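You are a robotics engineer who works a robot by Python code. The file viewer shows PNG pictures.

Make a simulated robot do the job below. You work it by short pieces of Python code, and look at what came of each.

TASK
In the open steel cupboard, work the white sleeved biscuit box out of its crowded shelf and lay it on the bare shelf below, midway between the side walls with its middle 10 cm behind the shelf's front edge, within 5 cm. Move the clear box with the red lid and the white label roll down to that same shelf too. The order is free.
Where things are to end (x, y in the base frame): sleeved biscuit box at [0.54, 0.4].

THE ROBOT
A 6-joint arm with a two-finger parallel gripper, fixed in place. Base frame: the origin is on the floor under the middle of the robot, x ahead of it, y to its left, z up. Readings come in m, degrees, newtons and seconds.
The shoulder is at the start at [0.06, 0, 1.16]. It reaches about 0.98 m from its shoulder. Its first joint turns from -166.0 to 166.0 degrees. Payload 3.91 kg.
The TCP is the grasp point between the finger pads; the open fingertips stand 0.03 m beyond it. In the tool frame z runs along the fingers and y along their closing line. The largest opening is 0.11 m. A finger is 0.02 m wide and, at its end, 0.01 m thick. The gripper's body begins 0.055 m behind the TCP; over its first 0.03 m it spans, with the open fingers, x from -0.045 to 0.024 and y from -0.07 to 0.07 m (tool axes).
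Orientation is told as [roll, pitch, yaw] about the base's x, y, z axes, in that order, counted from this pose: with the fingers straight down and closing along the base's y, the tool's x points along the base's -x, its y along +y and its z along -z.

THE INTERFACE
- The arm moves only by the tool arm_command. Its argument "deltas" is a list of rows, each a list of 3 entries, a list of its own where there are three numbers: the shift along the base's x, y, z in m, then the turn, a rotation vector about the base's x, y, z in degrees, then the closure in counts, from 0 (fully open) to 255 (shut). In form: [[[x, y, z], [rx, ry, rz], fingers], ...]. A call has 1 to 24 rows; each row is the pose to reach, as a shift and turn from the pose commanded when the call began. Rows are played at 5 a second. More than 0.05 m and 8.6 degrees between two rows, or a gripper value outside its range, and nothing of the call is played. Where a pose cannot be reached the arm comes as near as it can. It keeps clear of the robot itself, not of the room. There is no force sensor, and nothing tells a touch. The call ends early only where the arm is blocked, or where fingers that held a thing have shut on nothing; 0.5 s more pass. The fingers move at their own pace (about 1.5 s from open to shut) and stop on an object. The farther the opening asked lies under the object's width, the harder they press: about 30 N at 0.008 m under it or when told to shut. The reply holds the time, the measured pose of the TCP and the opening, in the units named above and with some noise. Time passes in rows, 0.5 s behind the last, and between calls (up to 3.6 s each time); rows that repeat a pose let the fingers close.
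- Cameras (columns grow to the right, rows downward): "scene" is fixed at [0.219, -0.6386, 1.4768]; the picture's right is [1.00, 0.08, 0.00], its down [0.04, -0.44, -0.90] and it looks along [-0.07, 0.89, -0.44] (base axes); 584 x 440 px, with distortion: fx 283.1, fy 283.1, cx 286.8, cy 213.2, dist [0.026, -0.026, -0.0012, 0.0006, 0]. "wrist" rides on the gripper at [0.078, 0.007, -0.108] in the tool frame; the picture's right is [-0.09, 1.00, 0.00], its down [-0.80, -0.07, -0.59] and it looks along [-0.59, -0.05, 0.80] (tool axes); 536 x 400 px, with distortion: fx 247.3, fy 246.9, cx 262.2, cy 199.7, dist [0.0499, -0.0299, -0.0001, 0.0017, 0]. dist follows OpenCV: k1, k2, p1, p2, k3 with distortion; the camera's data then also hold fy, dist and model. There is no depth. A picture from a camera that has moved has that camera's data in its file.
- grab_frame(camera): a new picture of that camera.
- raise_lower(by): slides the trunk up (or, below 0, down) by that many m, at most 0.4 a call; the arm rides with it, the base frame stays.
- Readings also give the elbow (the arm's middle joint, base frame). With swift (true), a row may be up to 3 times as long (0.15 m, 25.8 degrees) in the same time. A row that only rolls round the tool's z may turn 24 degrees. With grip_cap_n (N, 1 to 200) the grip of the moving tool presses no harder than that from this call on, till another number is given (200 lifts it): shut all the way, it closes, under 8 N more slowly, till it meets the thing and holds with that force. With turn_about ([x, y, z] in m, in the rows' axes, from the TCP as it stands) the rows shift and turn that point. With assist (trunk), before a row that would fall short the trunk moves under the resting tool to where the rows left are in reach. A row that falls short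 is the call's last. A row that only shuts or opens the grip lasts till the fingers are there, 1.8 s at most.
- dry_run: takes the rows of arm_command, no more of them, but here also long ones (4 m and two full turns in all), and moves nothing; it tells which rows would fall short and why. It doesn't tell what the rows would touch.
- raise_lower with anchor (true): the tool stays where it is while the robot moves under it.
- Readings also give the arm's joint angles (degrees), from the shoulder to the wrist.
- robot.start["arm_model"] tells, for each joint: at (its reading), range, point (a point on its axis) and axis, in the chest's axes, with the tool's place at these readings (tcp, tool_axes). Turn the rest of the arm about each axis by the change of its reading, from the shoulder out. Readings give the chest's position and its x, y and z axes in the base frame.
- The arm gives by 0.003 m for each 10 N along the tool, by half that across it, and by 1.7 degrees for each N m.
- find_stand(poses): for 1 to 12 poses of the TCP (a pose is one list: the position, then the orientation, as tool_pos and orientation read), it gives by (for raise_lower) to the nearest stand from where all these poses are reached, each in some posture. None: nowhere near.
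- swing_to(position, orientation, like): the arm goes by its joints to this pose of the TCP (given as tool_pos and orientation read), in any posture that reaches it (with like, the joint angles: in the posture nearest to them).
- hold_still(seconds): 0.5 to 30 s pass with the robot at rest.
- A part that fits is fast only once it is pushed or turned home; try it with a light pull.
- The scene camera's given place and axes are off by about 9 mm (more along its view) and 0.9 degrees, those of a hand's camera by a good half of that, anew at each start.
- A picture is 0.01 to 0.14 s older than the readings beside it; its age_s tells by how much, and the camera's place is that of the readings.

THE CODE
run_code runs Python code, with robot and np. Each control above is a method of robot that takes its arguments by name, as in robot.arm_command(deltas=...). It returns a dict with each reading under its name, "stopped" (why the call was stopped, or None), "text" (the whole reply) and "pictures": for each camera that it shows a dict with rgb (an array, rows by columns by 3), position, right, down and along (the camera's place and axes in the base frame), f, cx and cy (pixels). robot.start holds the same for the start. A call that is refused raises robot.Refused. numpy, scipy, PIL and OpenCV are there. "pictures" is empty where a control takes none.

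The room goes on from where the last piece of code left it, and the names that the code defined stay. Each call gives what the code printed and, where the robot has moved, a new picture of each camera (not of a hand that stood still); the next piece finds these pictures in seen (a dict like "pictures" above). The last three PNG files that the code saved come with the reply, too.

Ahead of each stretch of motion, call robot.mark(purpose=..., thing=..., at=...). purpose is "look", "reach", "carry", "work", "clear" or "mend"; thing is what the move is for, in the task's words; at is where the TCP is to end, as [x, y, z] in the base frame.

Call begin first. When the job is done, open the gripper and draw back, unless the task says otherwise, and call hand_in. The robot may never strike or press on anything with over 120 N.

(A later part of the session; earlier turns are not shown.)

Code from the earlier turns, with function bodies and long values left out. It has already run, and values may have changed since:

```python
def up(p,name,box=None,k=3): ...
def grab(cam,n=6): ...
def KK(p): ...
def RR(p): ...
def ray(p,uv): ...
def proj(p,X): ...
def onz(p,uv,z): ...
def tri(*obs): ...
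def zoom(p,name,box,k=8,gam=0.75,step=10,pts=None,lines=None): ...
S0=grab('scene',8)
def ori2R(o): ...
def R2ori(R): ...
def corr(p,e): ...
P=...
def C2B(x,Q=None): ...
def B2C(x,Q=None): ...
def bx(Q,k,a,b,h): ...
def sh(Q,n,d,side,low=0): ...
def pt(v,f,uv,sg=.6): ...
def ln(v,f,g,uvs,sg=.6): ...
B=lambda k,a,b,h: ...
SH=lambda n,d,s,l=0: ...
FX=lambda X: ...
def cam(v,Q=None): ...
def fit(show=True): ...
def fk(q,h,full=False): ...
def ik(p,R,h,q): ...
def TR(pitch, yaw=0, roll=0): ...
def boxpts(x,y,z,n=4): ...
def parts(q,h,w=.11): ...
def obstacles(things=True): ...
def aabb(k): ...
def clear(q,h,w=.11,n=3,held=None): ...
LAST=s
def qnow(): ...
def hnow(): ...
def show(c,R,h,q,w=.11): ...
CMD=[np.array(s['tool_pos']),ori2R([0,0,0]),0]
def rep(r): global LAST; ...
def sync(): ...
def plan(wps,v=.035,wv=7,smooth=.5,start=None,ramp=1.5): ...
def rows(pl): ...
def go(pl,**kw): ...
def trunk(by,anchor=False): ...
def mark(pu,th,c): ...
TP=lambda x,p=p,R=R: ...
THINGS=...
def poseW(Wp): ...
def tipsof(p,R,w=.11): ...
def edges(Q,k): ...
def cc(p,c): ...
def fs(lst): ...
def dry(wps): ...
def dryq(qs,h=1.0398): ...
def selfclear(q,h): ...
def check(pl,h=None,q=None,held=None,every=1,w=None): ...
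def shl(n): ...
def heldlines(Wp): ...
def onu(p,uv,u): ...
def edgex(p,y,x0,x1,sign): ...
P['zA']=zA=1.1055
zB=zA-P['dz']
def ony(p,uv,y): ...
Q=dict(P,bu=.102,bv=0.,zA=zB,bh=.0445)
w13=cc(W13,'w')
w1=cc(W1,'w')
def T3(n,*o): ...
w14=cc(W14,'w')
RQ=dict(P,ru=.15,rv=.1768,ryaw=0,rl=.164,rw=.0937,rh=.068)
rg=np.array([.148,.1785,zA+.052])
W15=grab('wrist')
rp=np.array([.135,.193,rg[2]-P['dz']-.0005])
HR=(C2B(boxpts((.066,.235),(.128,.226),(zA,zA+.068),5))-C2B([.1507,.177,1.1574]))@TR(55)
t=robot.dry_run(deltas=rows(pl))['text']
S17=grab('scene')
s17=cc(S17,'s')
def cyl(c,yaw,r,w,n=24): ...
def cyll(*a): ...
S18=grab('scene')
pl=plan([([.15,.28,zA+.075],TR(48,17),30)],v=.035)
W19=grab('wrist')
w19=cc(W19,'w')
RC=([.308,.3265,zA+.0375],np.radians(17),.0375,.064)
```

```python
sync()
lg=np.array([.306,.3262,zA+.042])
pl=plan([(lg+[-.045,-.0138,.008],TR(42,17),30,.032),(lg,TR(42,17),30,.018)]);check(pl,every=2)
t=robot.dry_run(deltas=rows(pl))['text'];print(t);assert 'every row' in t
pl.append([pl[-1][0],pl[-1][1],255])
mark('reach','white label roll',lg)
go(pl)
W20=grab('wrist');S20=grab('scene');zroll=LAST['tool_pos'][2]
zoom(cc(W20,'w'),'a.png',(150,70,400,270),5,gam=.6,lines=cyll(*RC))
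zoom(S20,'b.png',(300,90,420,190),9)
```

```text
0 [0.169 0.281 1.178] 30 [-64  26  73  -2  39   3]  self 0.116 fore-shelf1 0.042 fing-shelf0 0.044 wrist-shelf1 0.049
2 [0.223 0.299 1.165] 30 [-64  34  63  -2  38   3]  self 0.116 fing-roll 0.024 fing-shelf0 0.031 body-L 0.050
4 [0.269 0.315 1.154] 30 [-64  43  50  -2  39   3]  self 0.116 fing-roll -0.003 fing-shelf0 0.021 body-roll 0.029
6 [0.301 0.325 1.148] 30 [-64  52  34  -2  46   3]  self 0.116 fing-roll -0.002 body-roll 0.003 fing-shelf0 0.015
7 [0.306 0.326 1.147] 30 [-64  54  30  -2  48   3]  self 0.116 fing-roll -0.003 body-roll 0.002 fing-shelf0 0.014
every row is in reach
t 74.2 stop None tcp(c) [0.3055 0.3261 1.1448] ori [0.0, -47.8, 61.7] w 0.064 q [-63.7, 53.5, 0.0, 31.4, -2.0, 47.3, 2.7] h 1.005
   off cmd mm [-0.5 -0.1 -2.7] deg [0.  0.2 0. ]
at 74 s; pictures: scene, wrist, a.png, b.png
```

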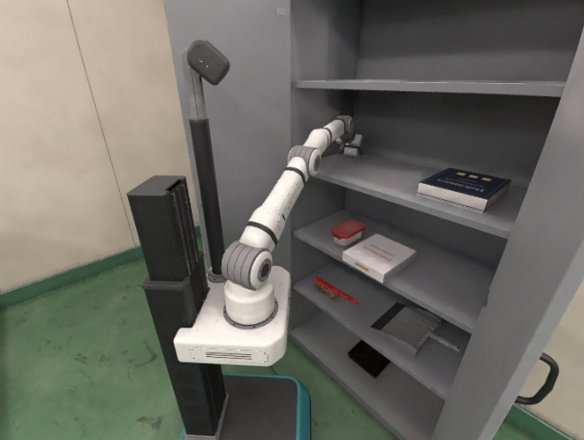

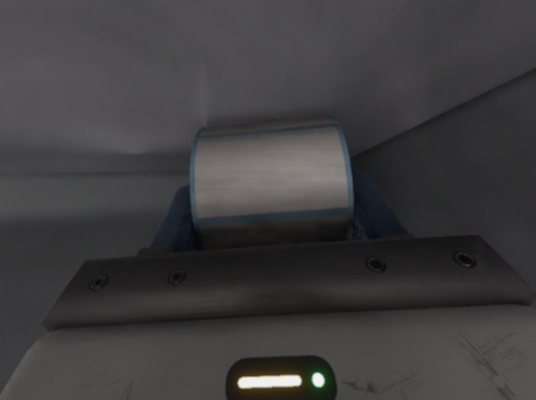

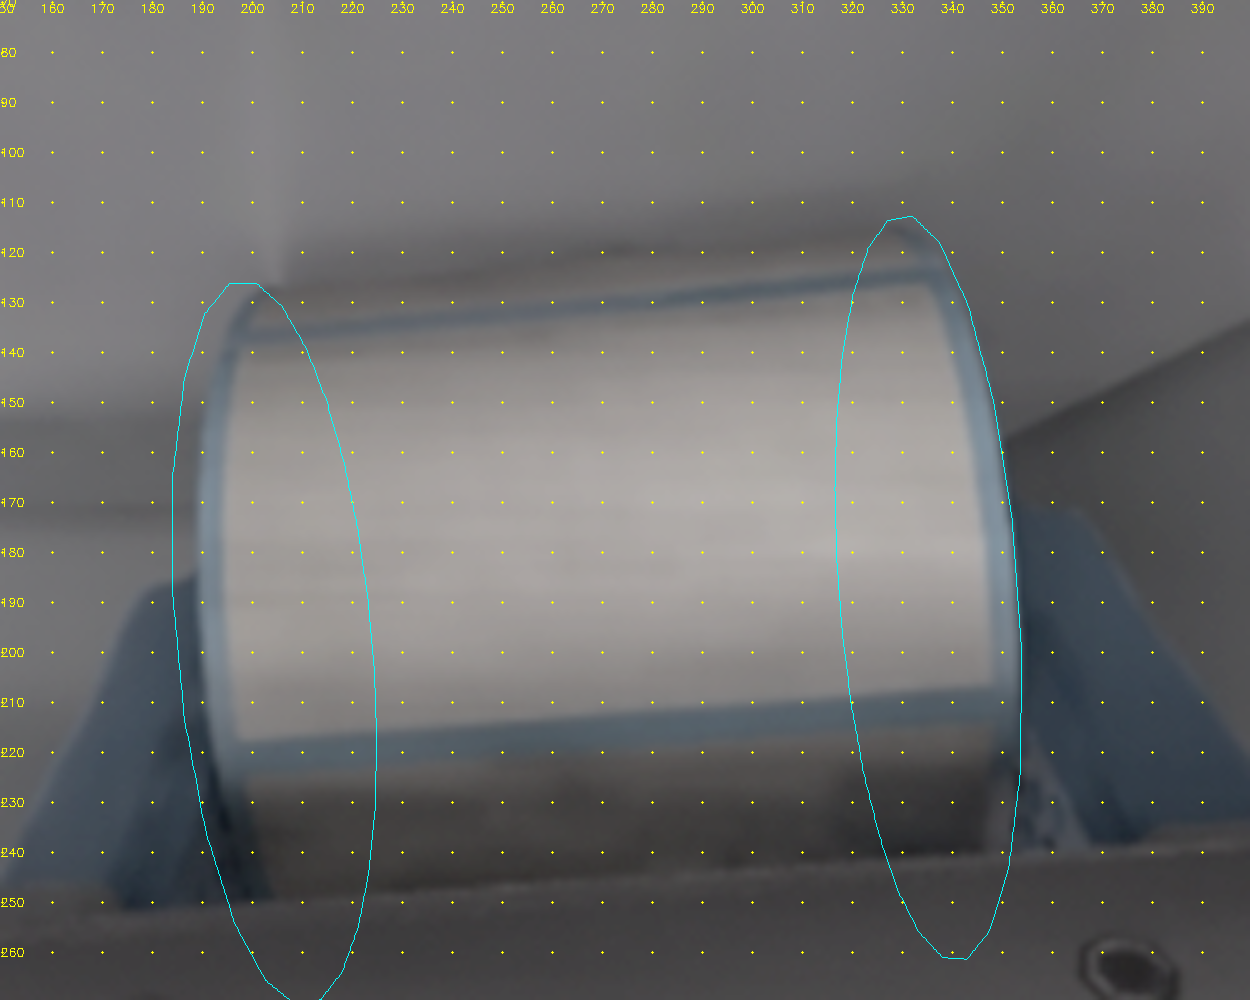

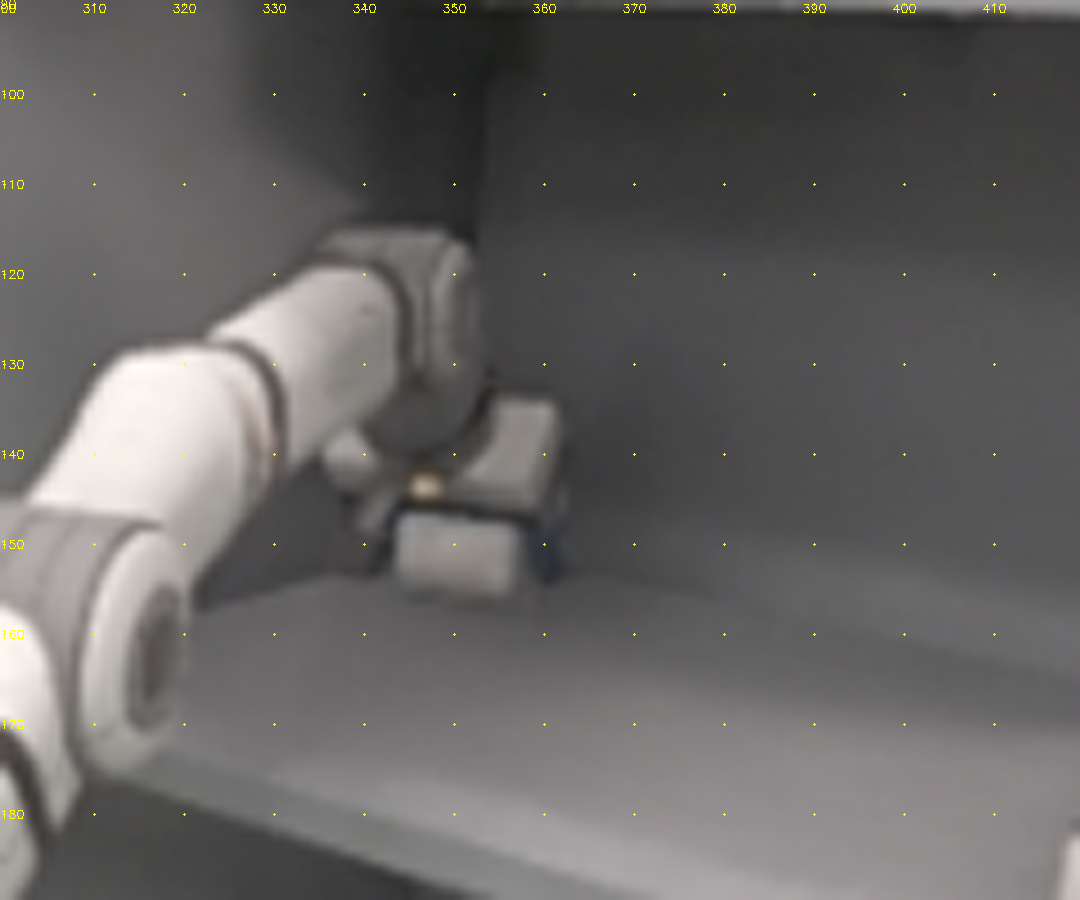

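```python
sync();THINGS.pop('roll')
HL=(np.vstack(cyl(*RC))-CMD[0])@CMD[1]
lp=np.array([.21,.326,zroll-P['dz']])
pl=plan([([.296,.323,zroll+.025],TR(42,17),255,.014),([.1,.318,zroll+.035],TR(42,7)),([-.078,.318,zroll+.035],TR(42,0))],v=.038);q=check(pl,held=HL,every=2,w=.064)
t=robot.dry_run(deltas=rows(pl))['text'];print(t);assert 'every row' in t
mark('carry','white label roll',lp)
go(pl)
assert B2C(LAST['tool_pos'])[0]<-.068 and LAST['width']>.058
trunk(-.335);sync()
W21=grab('wrist');S21=grab('scene')
pl=plan([(lp+[-.004,0,.028],TR(42)),(lp,TR(42),None,.007)],v=.035,smooth=.4);check(pl,held=HL,every=2,w=.064)
zoom(cc(W21,'w'),'a.png',(0,0,536,270),3,gam=.6,step=20,lines=shl(-1)+edges(dict(RQ,ru=.14,rv=.191,rw=.097,zA=zB),'r'))
```

```text
0 [0.304 0.326 1.149] 255 [-64  53  31  -2  48   3]  self 0.116 held-shelf0 0.004 fing-shelf0 0.016 body-L 0.025
2 [0.283 0.323 1.169] 255 [-64  48  39  -3  45   4]  self 0.116 held-shelf0 0.024 body-L 0.027 fing-shelf0 0.036
4 [0.216 0.321 1.174] 255 [-67  34  63 -12  36  16]  self 0.116 body-L 0.027 held-shelf0 0.029 fing-shelf0 0.041
6 [0.146 0.319 1.177] 255 [-70  23  79 -23  33  30]  self 0.116 body-L 0.028 held-shelf0 0.033 fing-shelf0 0.044
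8 [0.075 0.318 1.18 ] 255 [-75  14  92 -34  33  46]  self 0.091 body-L 0.028 held-shelf0 0.035 body-Ld 0.038
10 [0.004 0.318 1.18 ] 255 [-80   7 102 -42  36  59]  self 0.08 body-L 0.027 body-Ld 0.032 held-shelf0 0.035
12 [-0.066  0.318  1.18 ] 255 [-87  -1 110 -48  42  71]  self 0.077 body-Ld 0.031 body-L 0.046 fore-Ld 0.052
13 [-0.078  0.318  1.18 ] 255 [-88  -2 111 -49  43  72]  self 0.074 body-Ld 0.031 fore-Ld 0.051 wrist-Ld 0.051
every row is in reach
t 77.5 stop None tcp(c) [-0.0823  0.3185  1.18  ] ori [0.0, -48.3, 44.9] w 0.0642 q [-88.8, -2.0, 0.0, 111.7, -49.6, 43.0, 73.2] h 1.005
   off cmd mm [-4.3  0.5  0.2] deg [-0.1 -0.3 -0.1]
t 82.0 stop None tcp(c) [-0.0799  0.3195  0.8461] ori [0.0, -48.3, 44.9] w 0.0637 q [-88.6, -1.9, 0.0, 111.6, -49.5, 43.0, 73.0] h 0.6692
   off cmd mm [-1.9  1.5  2.1] deg [-0.1 -0.3 -0.1]
0 [-0.069  0.32   0.845] 255 [-87  -1 110 -49  42  72]  self 0.076 body-Ld 0.029 body-L 0.047 fore-Ld 0.050
2 [-0.001  0.321  0.841] 255 [-82   7 102 -46  39  65]  self 0.077 body-L 0.023 body-Ld 0.028 held-shelf-1 0.042
4 [0.066 0.323 0.836] 255 [-77  15  92 -42  37  58]  self 0.086 body-L 0.021 body-Ld 0.026 held-shelf-1 0.038
6 [0.134 0.324 0.831] 255 [-74  24  80 -36  38  50]  self 0.113 body-L 0.020 body-red 0.027 held-shelf-1 0.033
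8 [0.198 0.326 0.826] 255 [-71  33  66 -31  40  43]  self 0.116 body-L 0.018 body-red 0.024 held-shelf-1 0.028
10 [0.208 0.326 0.814] 255 [-71  35  65 -31  39  43]  self 0.116 held-shelf-1 0.016 body-red 0.017 body-L 0.018
12 [0.21  0.326 0.801] 255 [-70  35  66 -32  38  44]  self 0.116 held-shelf-1 0.002 fing-shelf-1 0.014 body-red 0.016
13 [0.21  0.326 0.798] 255 [-70  35  66 -32  38  44]  self 0.116 held-shelf-1 0.000 fing-shelf-1 0.012 body-red 0.016
at 82 s; pictures: scene, wrist, a.png
```

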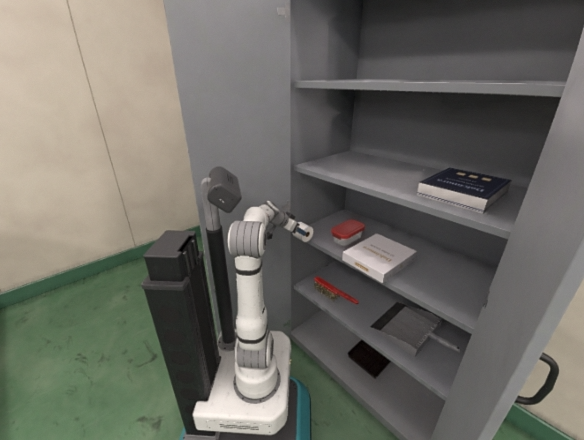

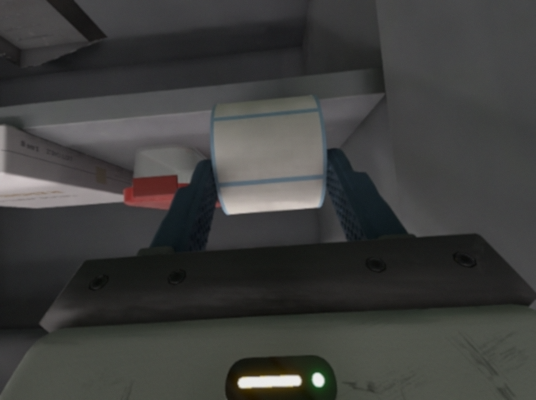

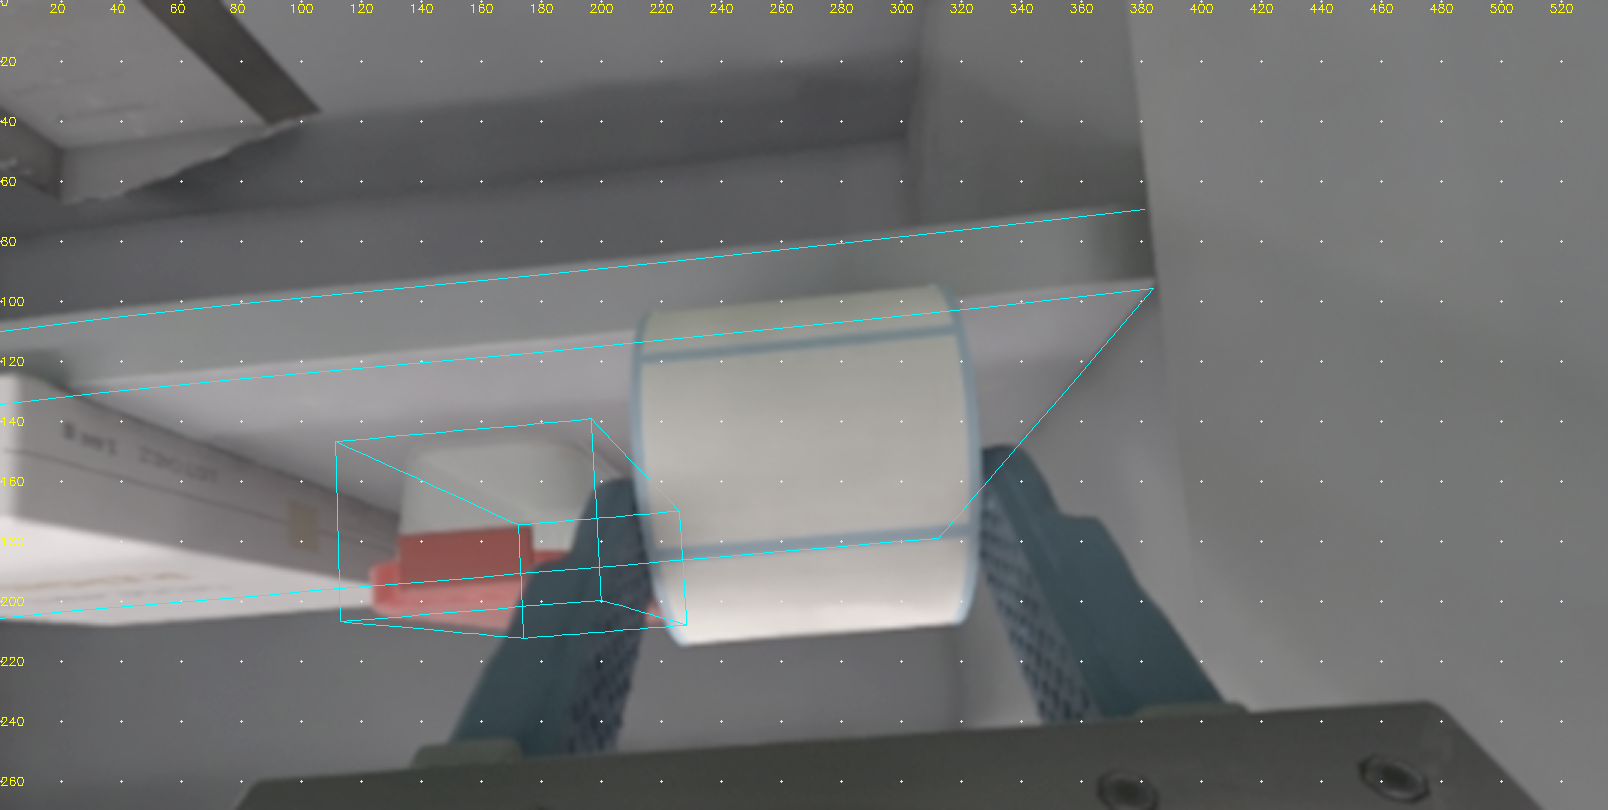

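```python
Wn=grab('wrist',2);df=np.abs(Wn['rgb'][85:225,200:335].astype(float)-W21['rgb'][85:225,200:335]).mean();print('change',df)
def rollc(Wp,a,b,r=.037):
    w=cc(Wp,'w');o,d1=ray(w,a);o,d2=ray(w,b);m=(d1+d2)/np.linalg.norm(d1+d2);return o+m*r/np.sin(np.arccos(d1@d2)/2)
Xc=rollc(W21,(264,98.7),(273,210.8));p,R=poseW(W21);print('roll in tool',(Xc-p)@R,'cupboard',B2C(Xc),'ref on A',B2C(rollc(W19,(274,162.5),(279,226.2)))-[0,0,zA])
if df<12:
    c0=B2C(CMD[0]);zt=c0[2]-(Xc[2]-.037-zB)
    lp=np.array([.15,.325,zt]);print(lp)
    mark('carry','white label roll',lp)
    go(plan([(lp+[-.012,0,.008],TR(42),255,.042),(lp,TR(42),255,.012)],smooth=.3,ramp=1.5))
    W22=grab('wrist');S22=grab('scene')
    zoom(cc(W22,'w'),'a.png',(150,60,400,260),5,gam=.6)
    zoom(S22,'b.png',(280,170,400,270),9)
```

```text
change 5.713245149911817
roll in tool [-0.0014  0.001   0.0504] cupboard [-0.0412  0.3189  0.8131] ref on A [0.3084 0.327  0.0369]
[0.15  0.325 0.829]
t 83.9 stop None tcp(c) [0.1494 0.3248 0.8305] ori [0.0, -48.1, 44.3] w 0.0637 q [-73.1, 26.0, 0.0, 77.1, -35.5, 38.1, 49.5] h 0.6693
   off cmd mm [-0.6 -0.2  1.5] deg [ 0.3 -0.1  0.3]
at 84 s; pictures: scene, wrist, a.png, b.png
```

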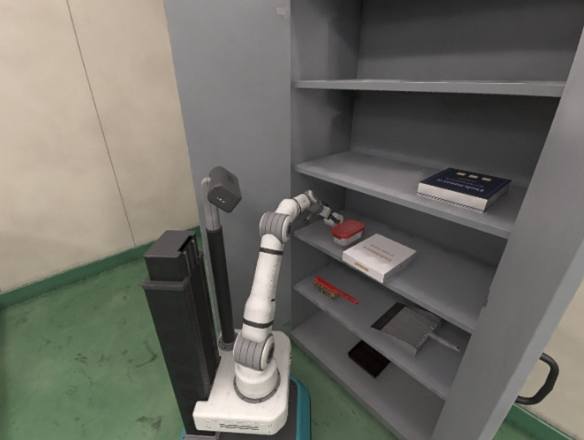

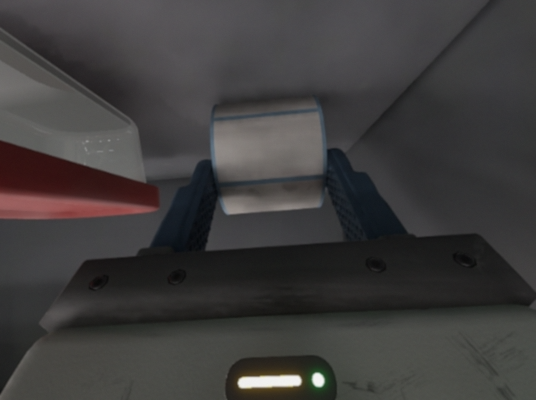

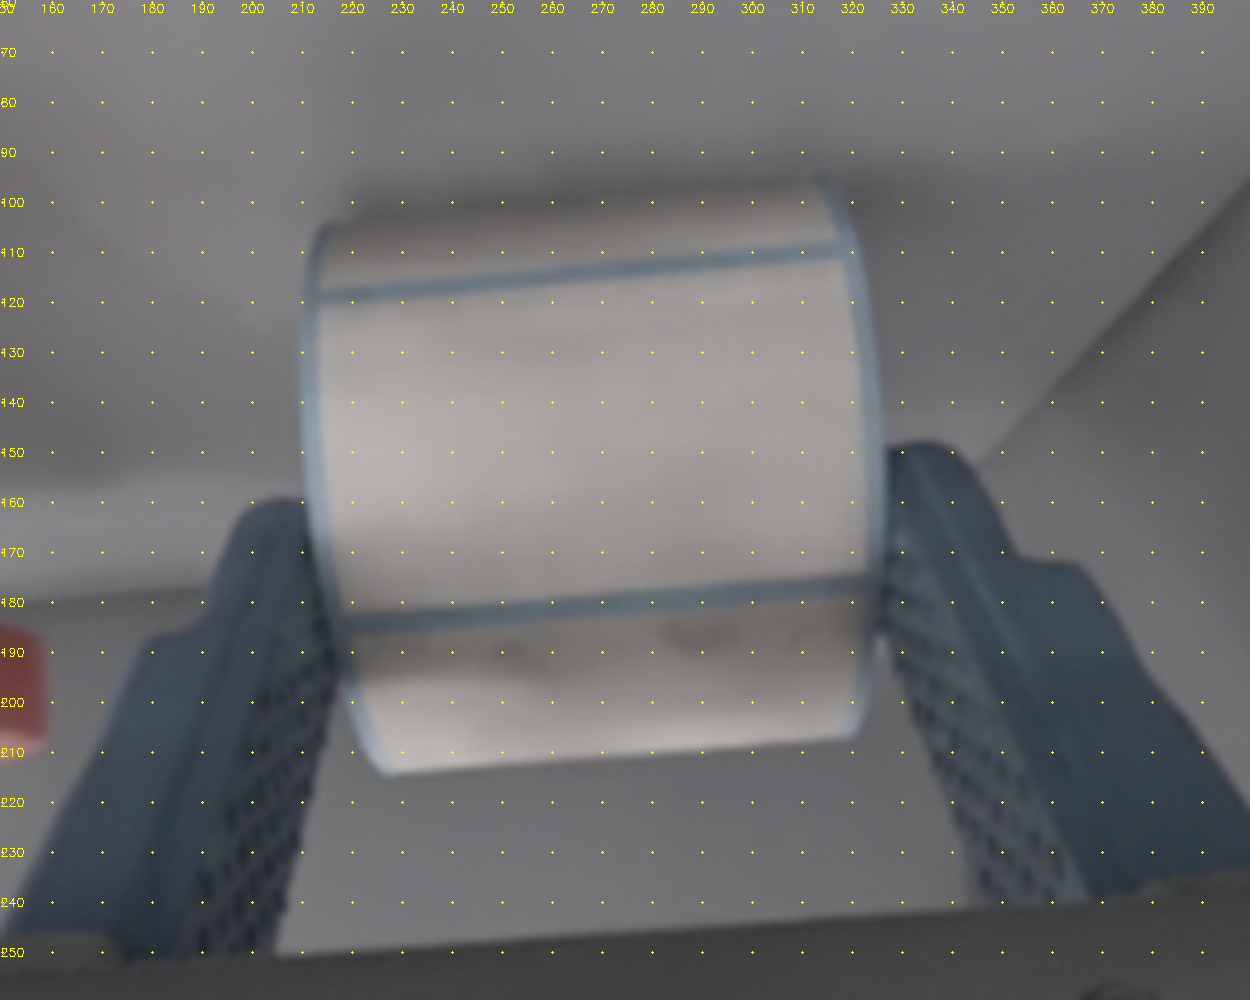

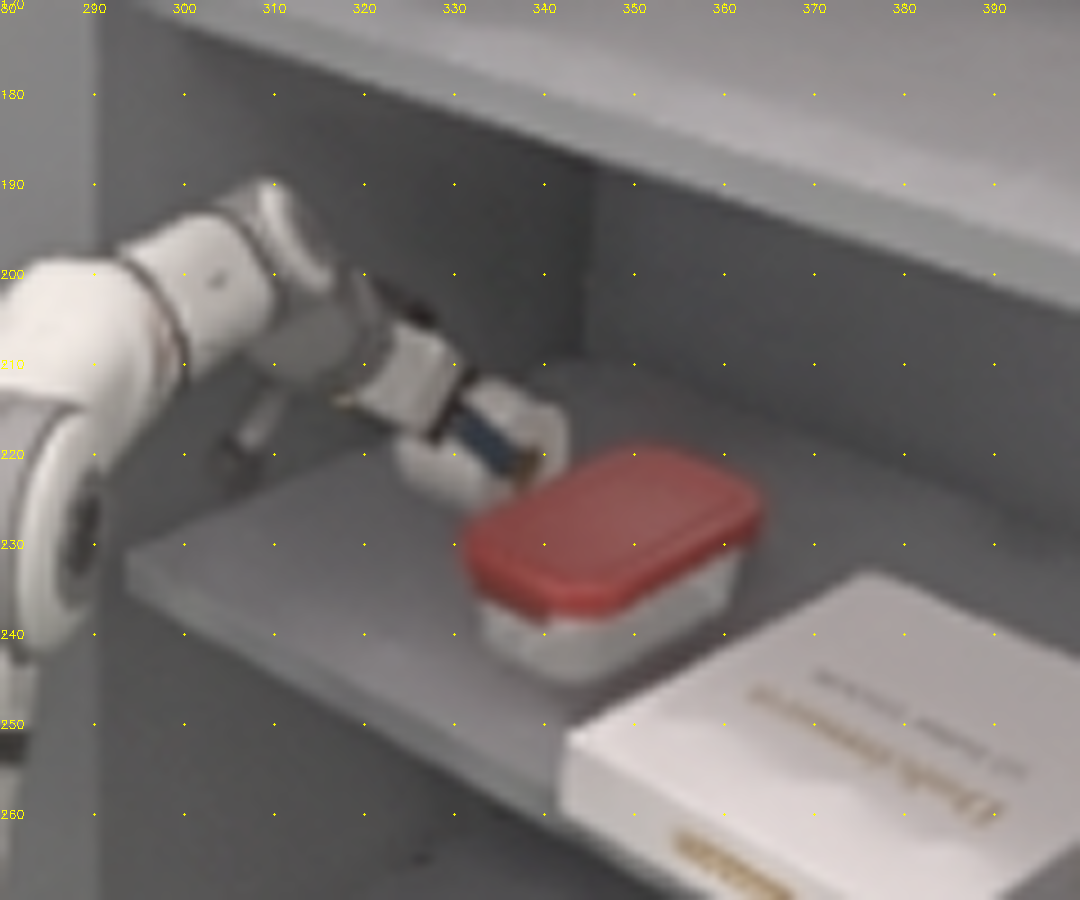

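```python
Xc=rollc(W22,(264,98.9),(273,210.8));gap=Xc[2]-.037-zB;print(B2C(Xc),gap)
sync();c0=B2C(CMD[0]);dn=np.clip(gap+.0005,0,.003)
pe=CMD[0]-[0,0,dn]
mark('clear','white label roll',[-.12,.29,.88])
go([[pe,CMD[1],255],[pe,CMD[1],255],[pe,CMD[1],50]])
W23=grab('wrist');S23=grab('scene')
zoom(cc(W23,'w'),'a.png',(150,60,400,260),5,gam=.6)
```

```text
[0.1883 0.3241 0.7955] -0.0005080134860889762
t 85.0 stop None tcp(c) [0.1496 0.3253 0.8282] ori [-0.1, -48.1, 44.4] w 0.0886 q [-73.1, 26.0, 0.0, 77.3, -35.7, 37.9, 49.7] h 0.6692
   off cmd mm [ 0.2  0.5 -2.3] deg [ 0.  -0.  -0.1]
at 85 s; pictures: scene, wrist, a.png
```

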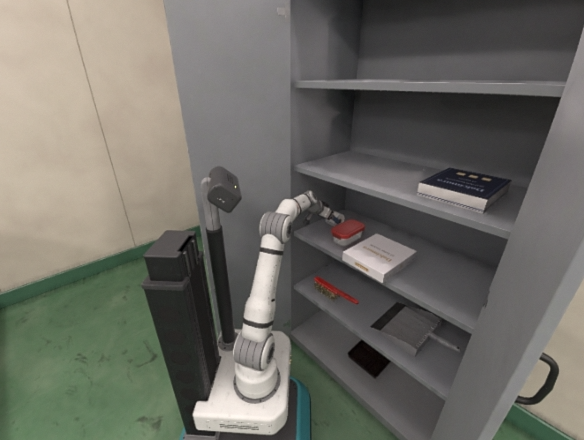

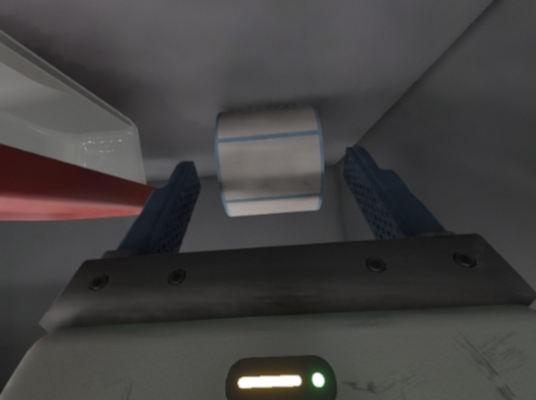

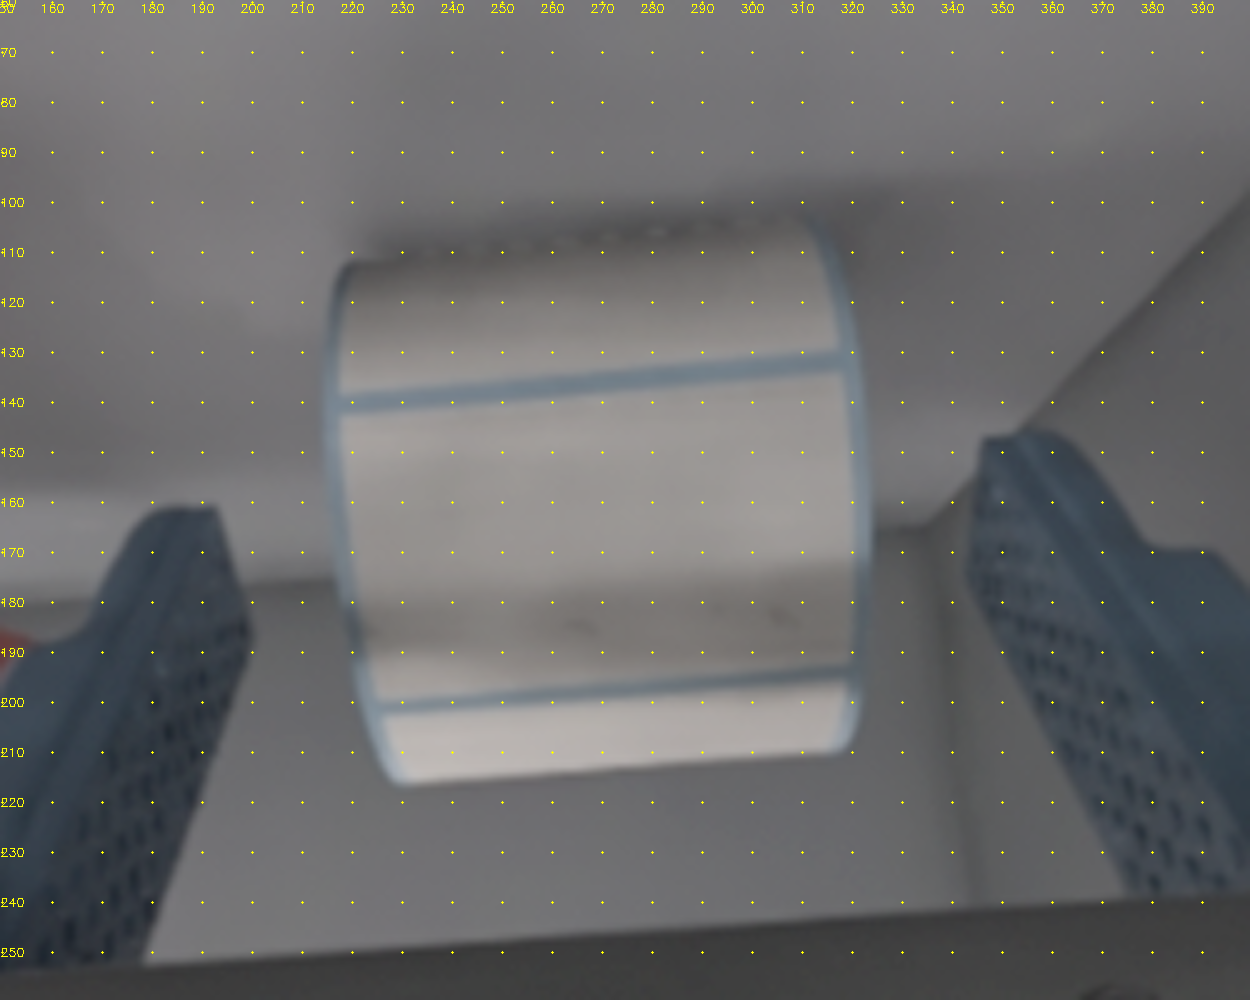

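```python
def bluerows(Wp,x=270):
    a=Wp['rgb'][80:235,x-12:x+12].astype(float);g=((a[...,2]-a[...,0])/(a.mean(2)+5)).mean(1);g-=np.median(g)
    return [(i+80,round(g[i],2)) for i in range(1,len(g)-1) if g[i]>.08 and g[i]>=g[i-1] and g[i]>=g[i+1]]
print(bluerows(W23),bluerows(grab('wrist',2)))
rep(robot.hold_still(seconds=1.5))
W24=grab('wrist');print(bluerows(W24))
zoom(cc(W24,'w'),'a.png',(150,60,400,260),5,gam=.6)
```

```text
[(136, np.float64(0.33)), (198, np.float64(0.23)), (218, np.float64(0.09)), (224, np.float64(0.09)), (226, np.float64(0.1)), (231, np.float64(0.09)), (233, np.float64(0.09))] [(136, np.float64(0.32)), (198, np.float64(0.22)), (216, np.float64(0.09)), (218, np.float64(0.09)), (221, np.float64(0.09)), (226, np.float64(0.09)), (232, np.float64(0.09))]
t 86.5 stop None tcp(c) [0.1496 0.3253 0.8282] ori [-0.1, -48.1, 44.4] w 0.0886 q [-73.1, 26.0, 0.0, 77.3, -35.7, 37.9, 49.7] h 0.6692
   off cmd mm [ 0.2  0.5 -2.3] deg [ 0.  -0.  -0.1]
[(136, np.float64(0.32)), (198, np.float64(0.23)), (220, np.float64(0.09)), (224, np.float64(0.09)), (226, np.float64(0.09)), (228, np.float64(0.09)), (232, np.float64(0.09))]
at 87 s; pictures: scene, wrist, a.png
```

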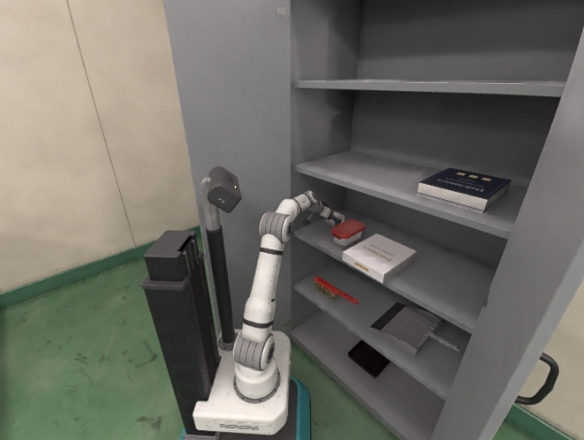

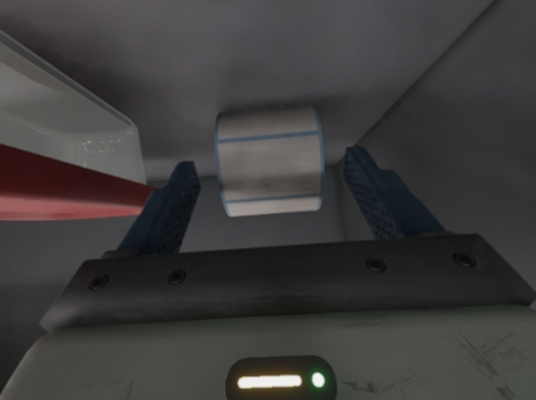

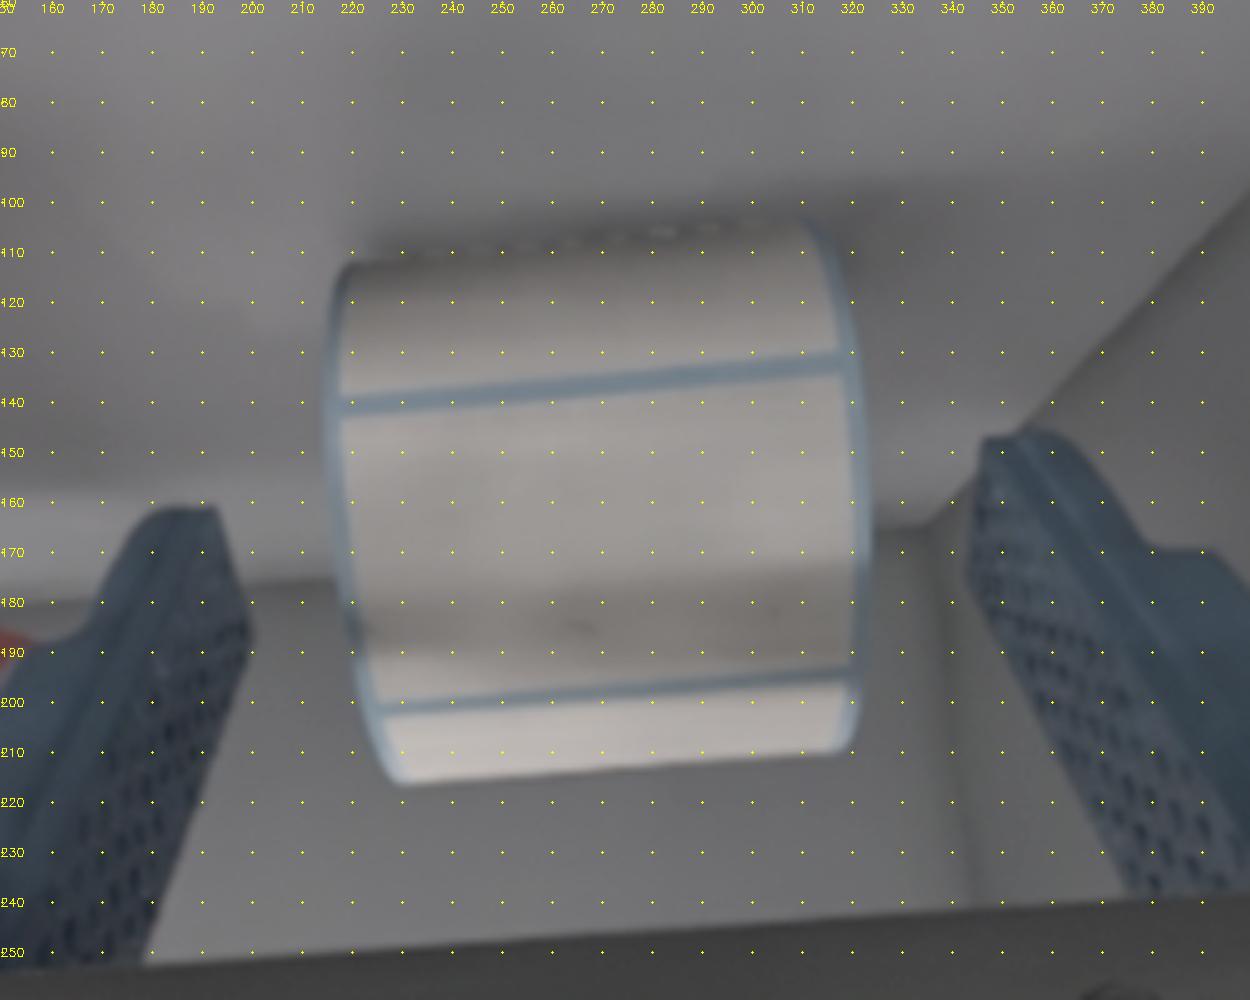

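```python
sync()
pl=plan([([.02,.32,.865],TR(42),50),([-.12,.27,.88],TR(50,0),0)]);check(pl,every=2)
t=robot.dry_run(deltas=rows(pl))['text'];print(t);assert 'every row' in t
mark('clear','white label roll',[-.12,.27,.88])
go(pl)
W25=grab('wrist');S25=grab('scene',8)
zoom(cc(S25,'s'),'b.png',(270,130,560,400),5,step=20,lines=edges(Q,'b')+edges(dict(P,zA=1.107),'c'))
zoom(cc(W25,'w'),'a.png',(0,0,536,270),3,gam=.6,step=20,lines=shl(-1)+edges(Q,'b')+cyll([.2,.3245,zB+.037],0,.037,.064))
d=np.abs(S25['rgb'].astype(float)-S0['rgb']).mean(2);up(np.clip(d*4,0,255).astype(np.uint8),'c.png',None,2)
```

```text
0 [0.139 0.325 0.831] 50 [-74  24  79 -36  38  50]  self 0.113 body-L 0.019 body-red 0.028 fing-red 0.030
2 [0.076 0.322 0.849] 50 [-77  16  89 -39  39  55]  self 0.089 body-L 0.022 body-Ld 0.027 fing-red 0.027
4 [0.013 0.316 0.865] 48 [-80   8  97 -40  41  58]  self 0.079 body-L 0.028 body-Ld 0.033 fing-red 0.034
6 [-0.048  0.296  0.872] 26 [-82   0 104 -37  45  56]  self 0.088 body-L 0.051 body-Ld 0.054 fing-L 0.058
8 [-0.11   0.274  0.879] 4 [-84  -9 110 -33  50  55]  self 0.083 body-Ld 0.075 fing-Ld 0.080 fing-L 0.087
9 [-0.12  0.27  0.88] 0 [-85 -10 111 -32  51  54]  self 0.082 body-Ld 0.079 fing-Ld 0.083 fing-L 0.094
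every row is in reach
t 89.0 stop None tcp(c) [-0.1198  0.269   0.8797] ori [0.2, -39.9, 44.3] w 0.108 q [-84.6, -10.0, 0.0, 111.1, -32.0, 50.8, 54.4] h 0.6692
   off cmd mm [ 0.2 -1.  -0.3] deg [0.1 0.1 0.3]
at 89 s; pictures: scene, wrist, b.png, a.png, c.png
```

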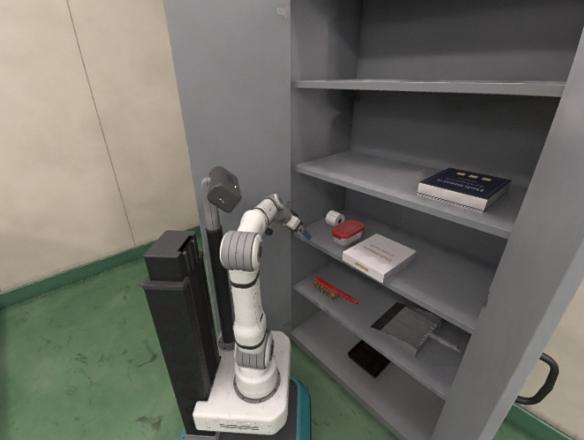

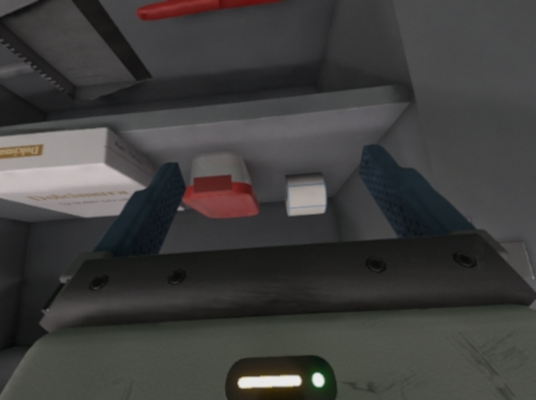

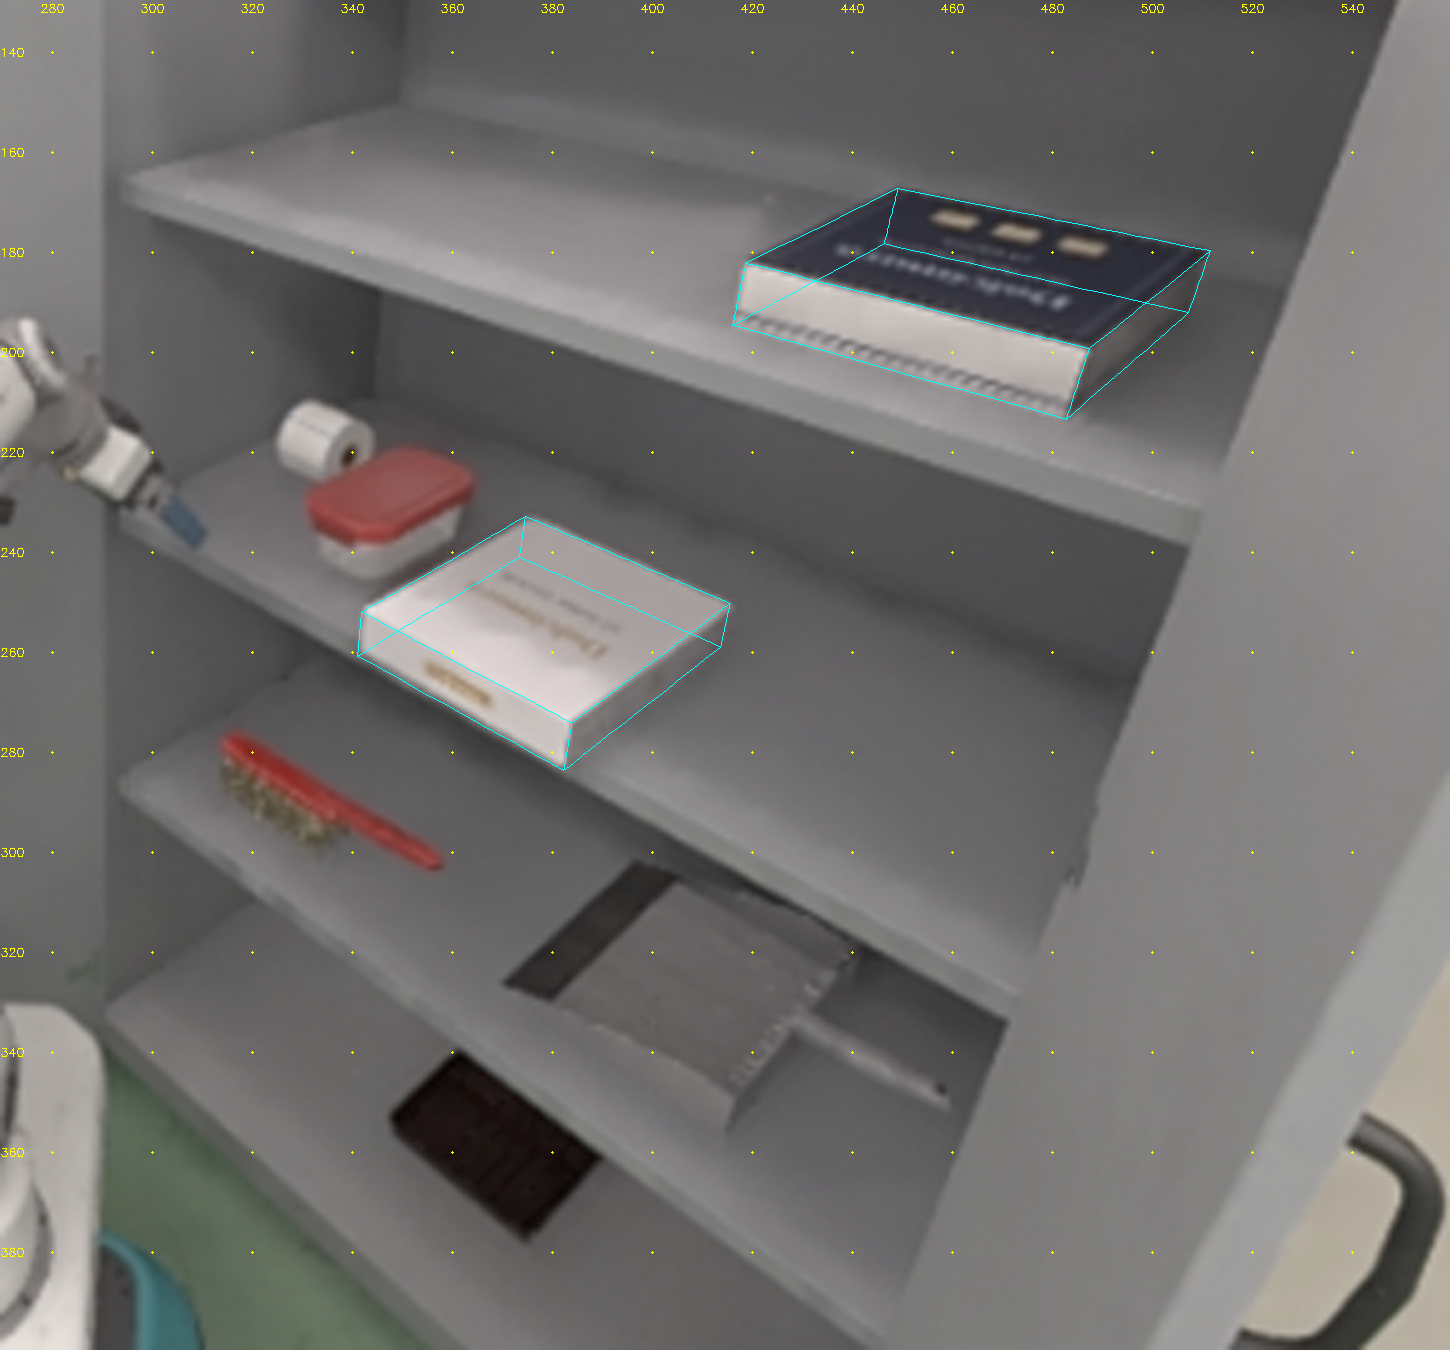

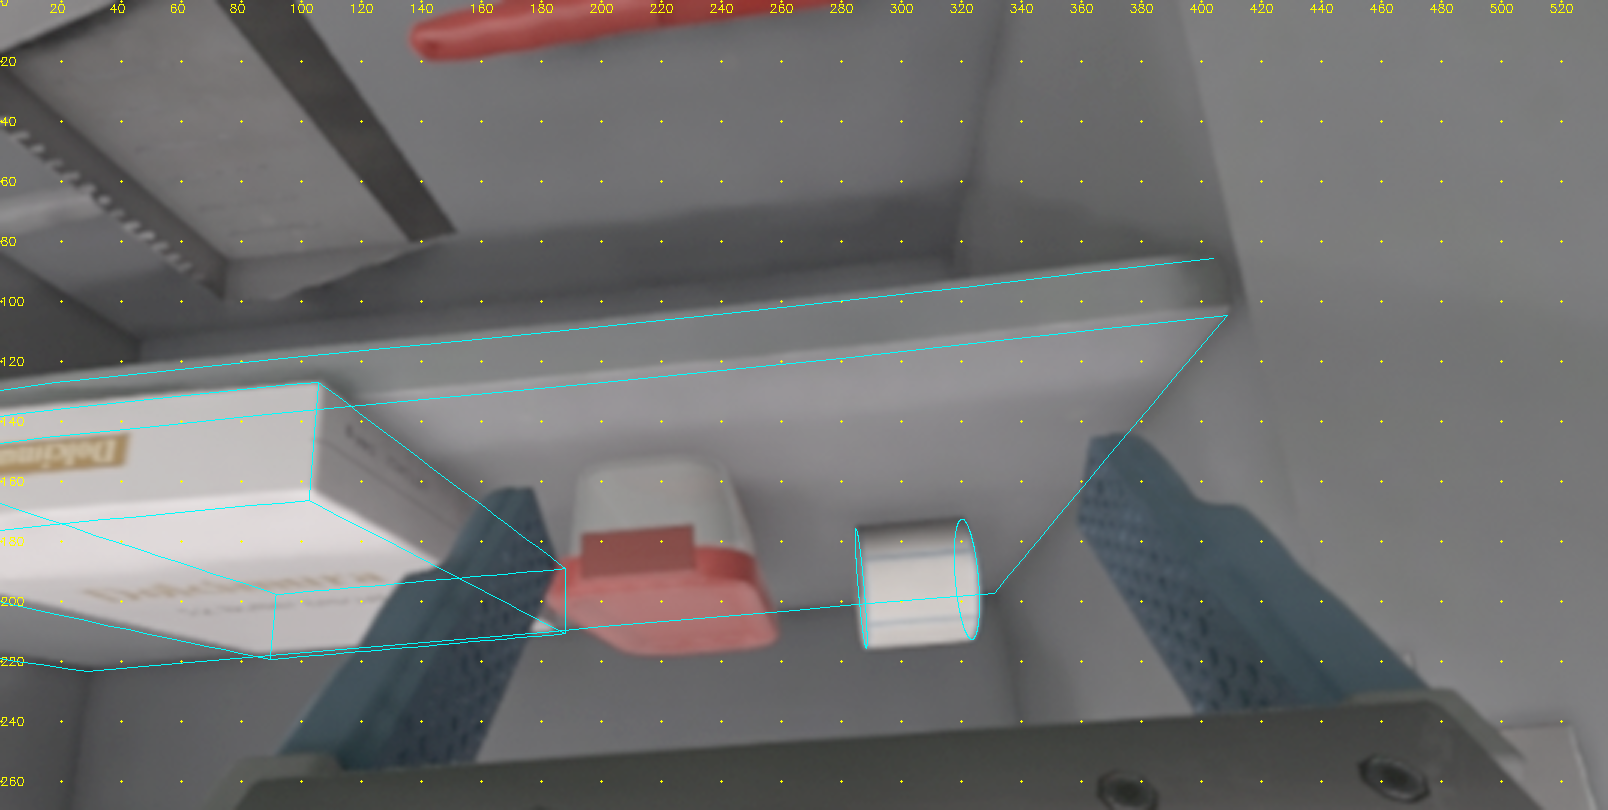

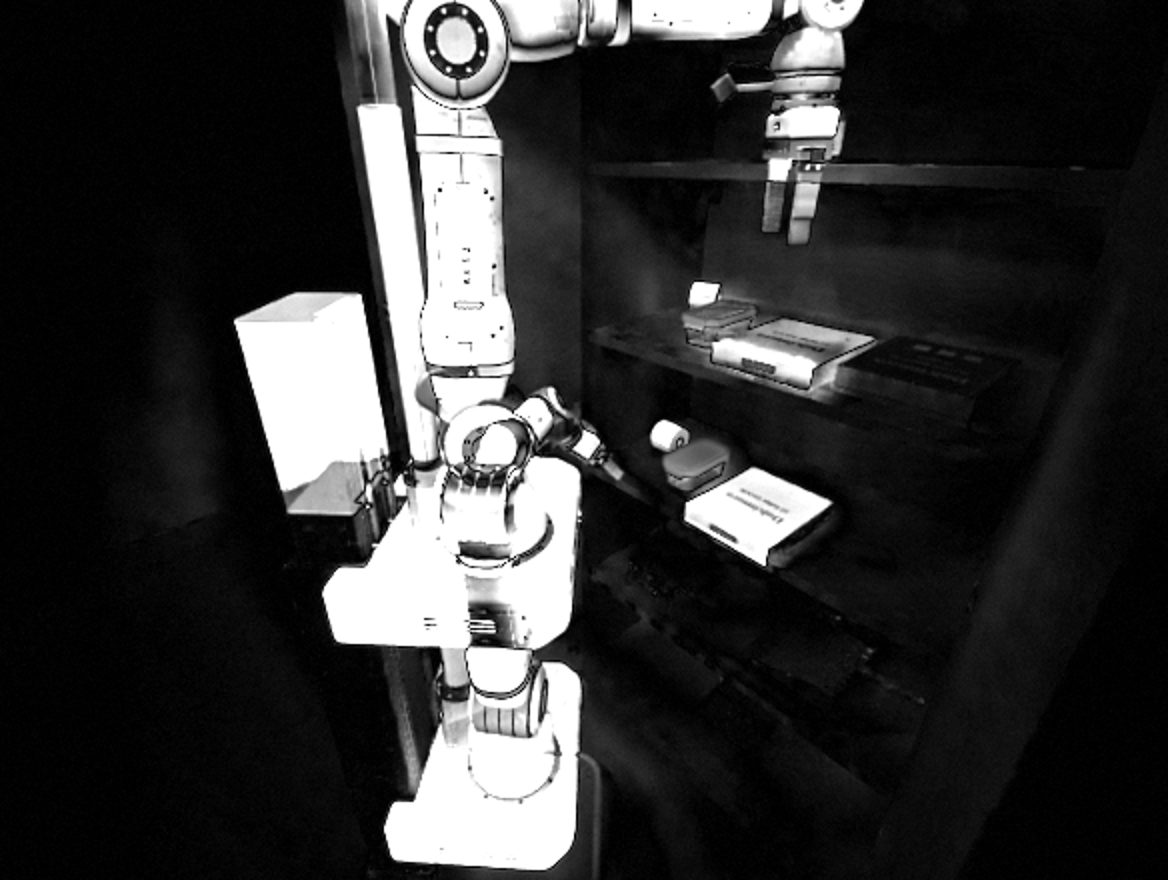

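Request:
hand_in()

```text
Handed in.
```

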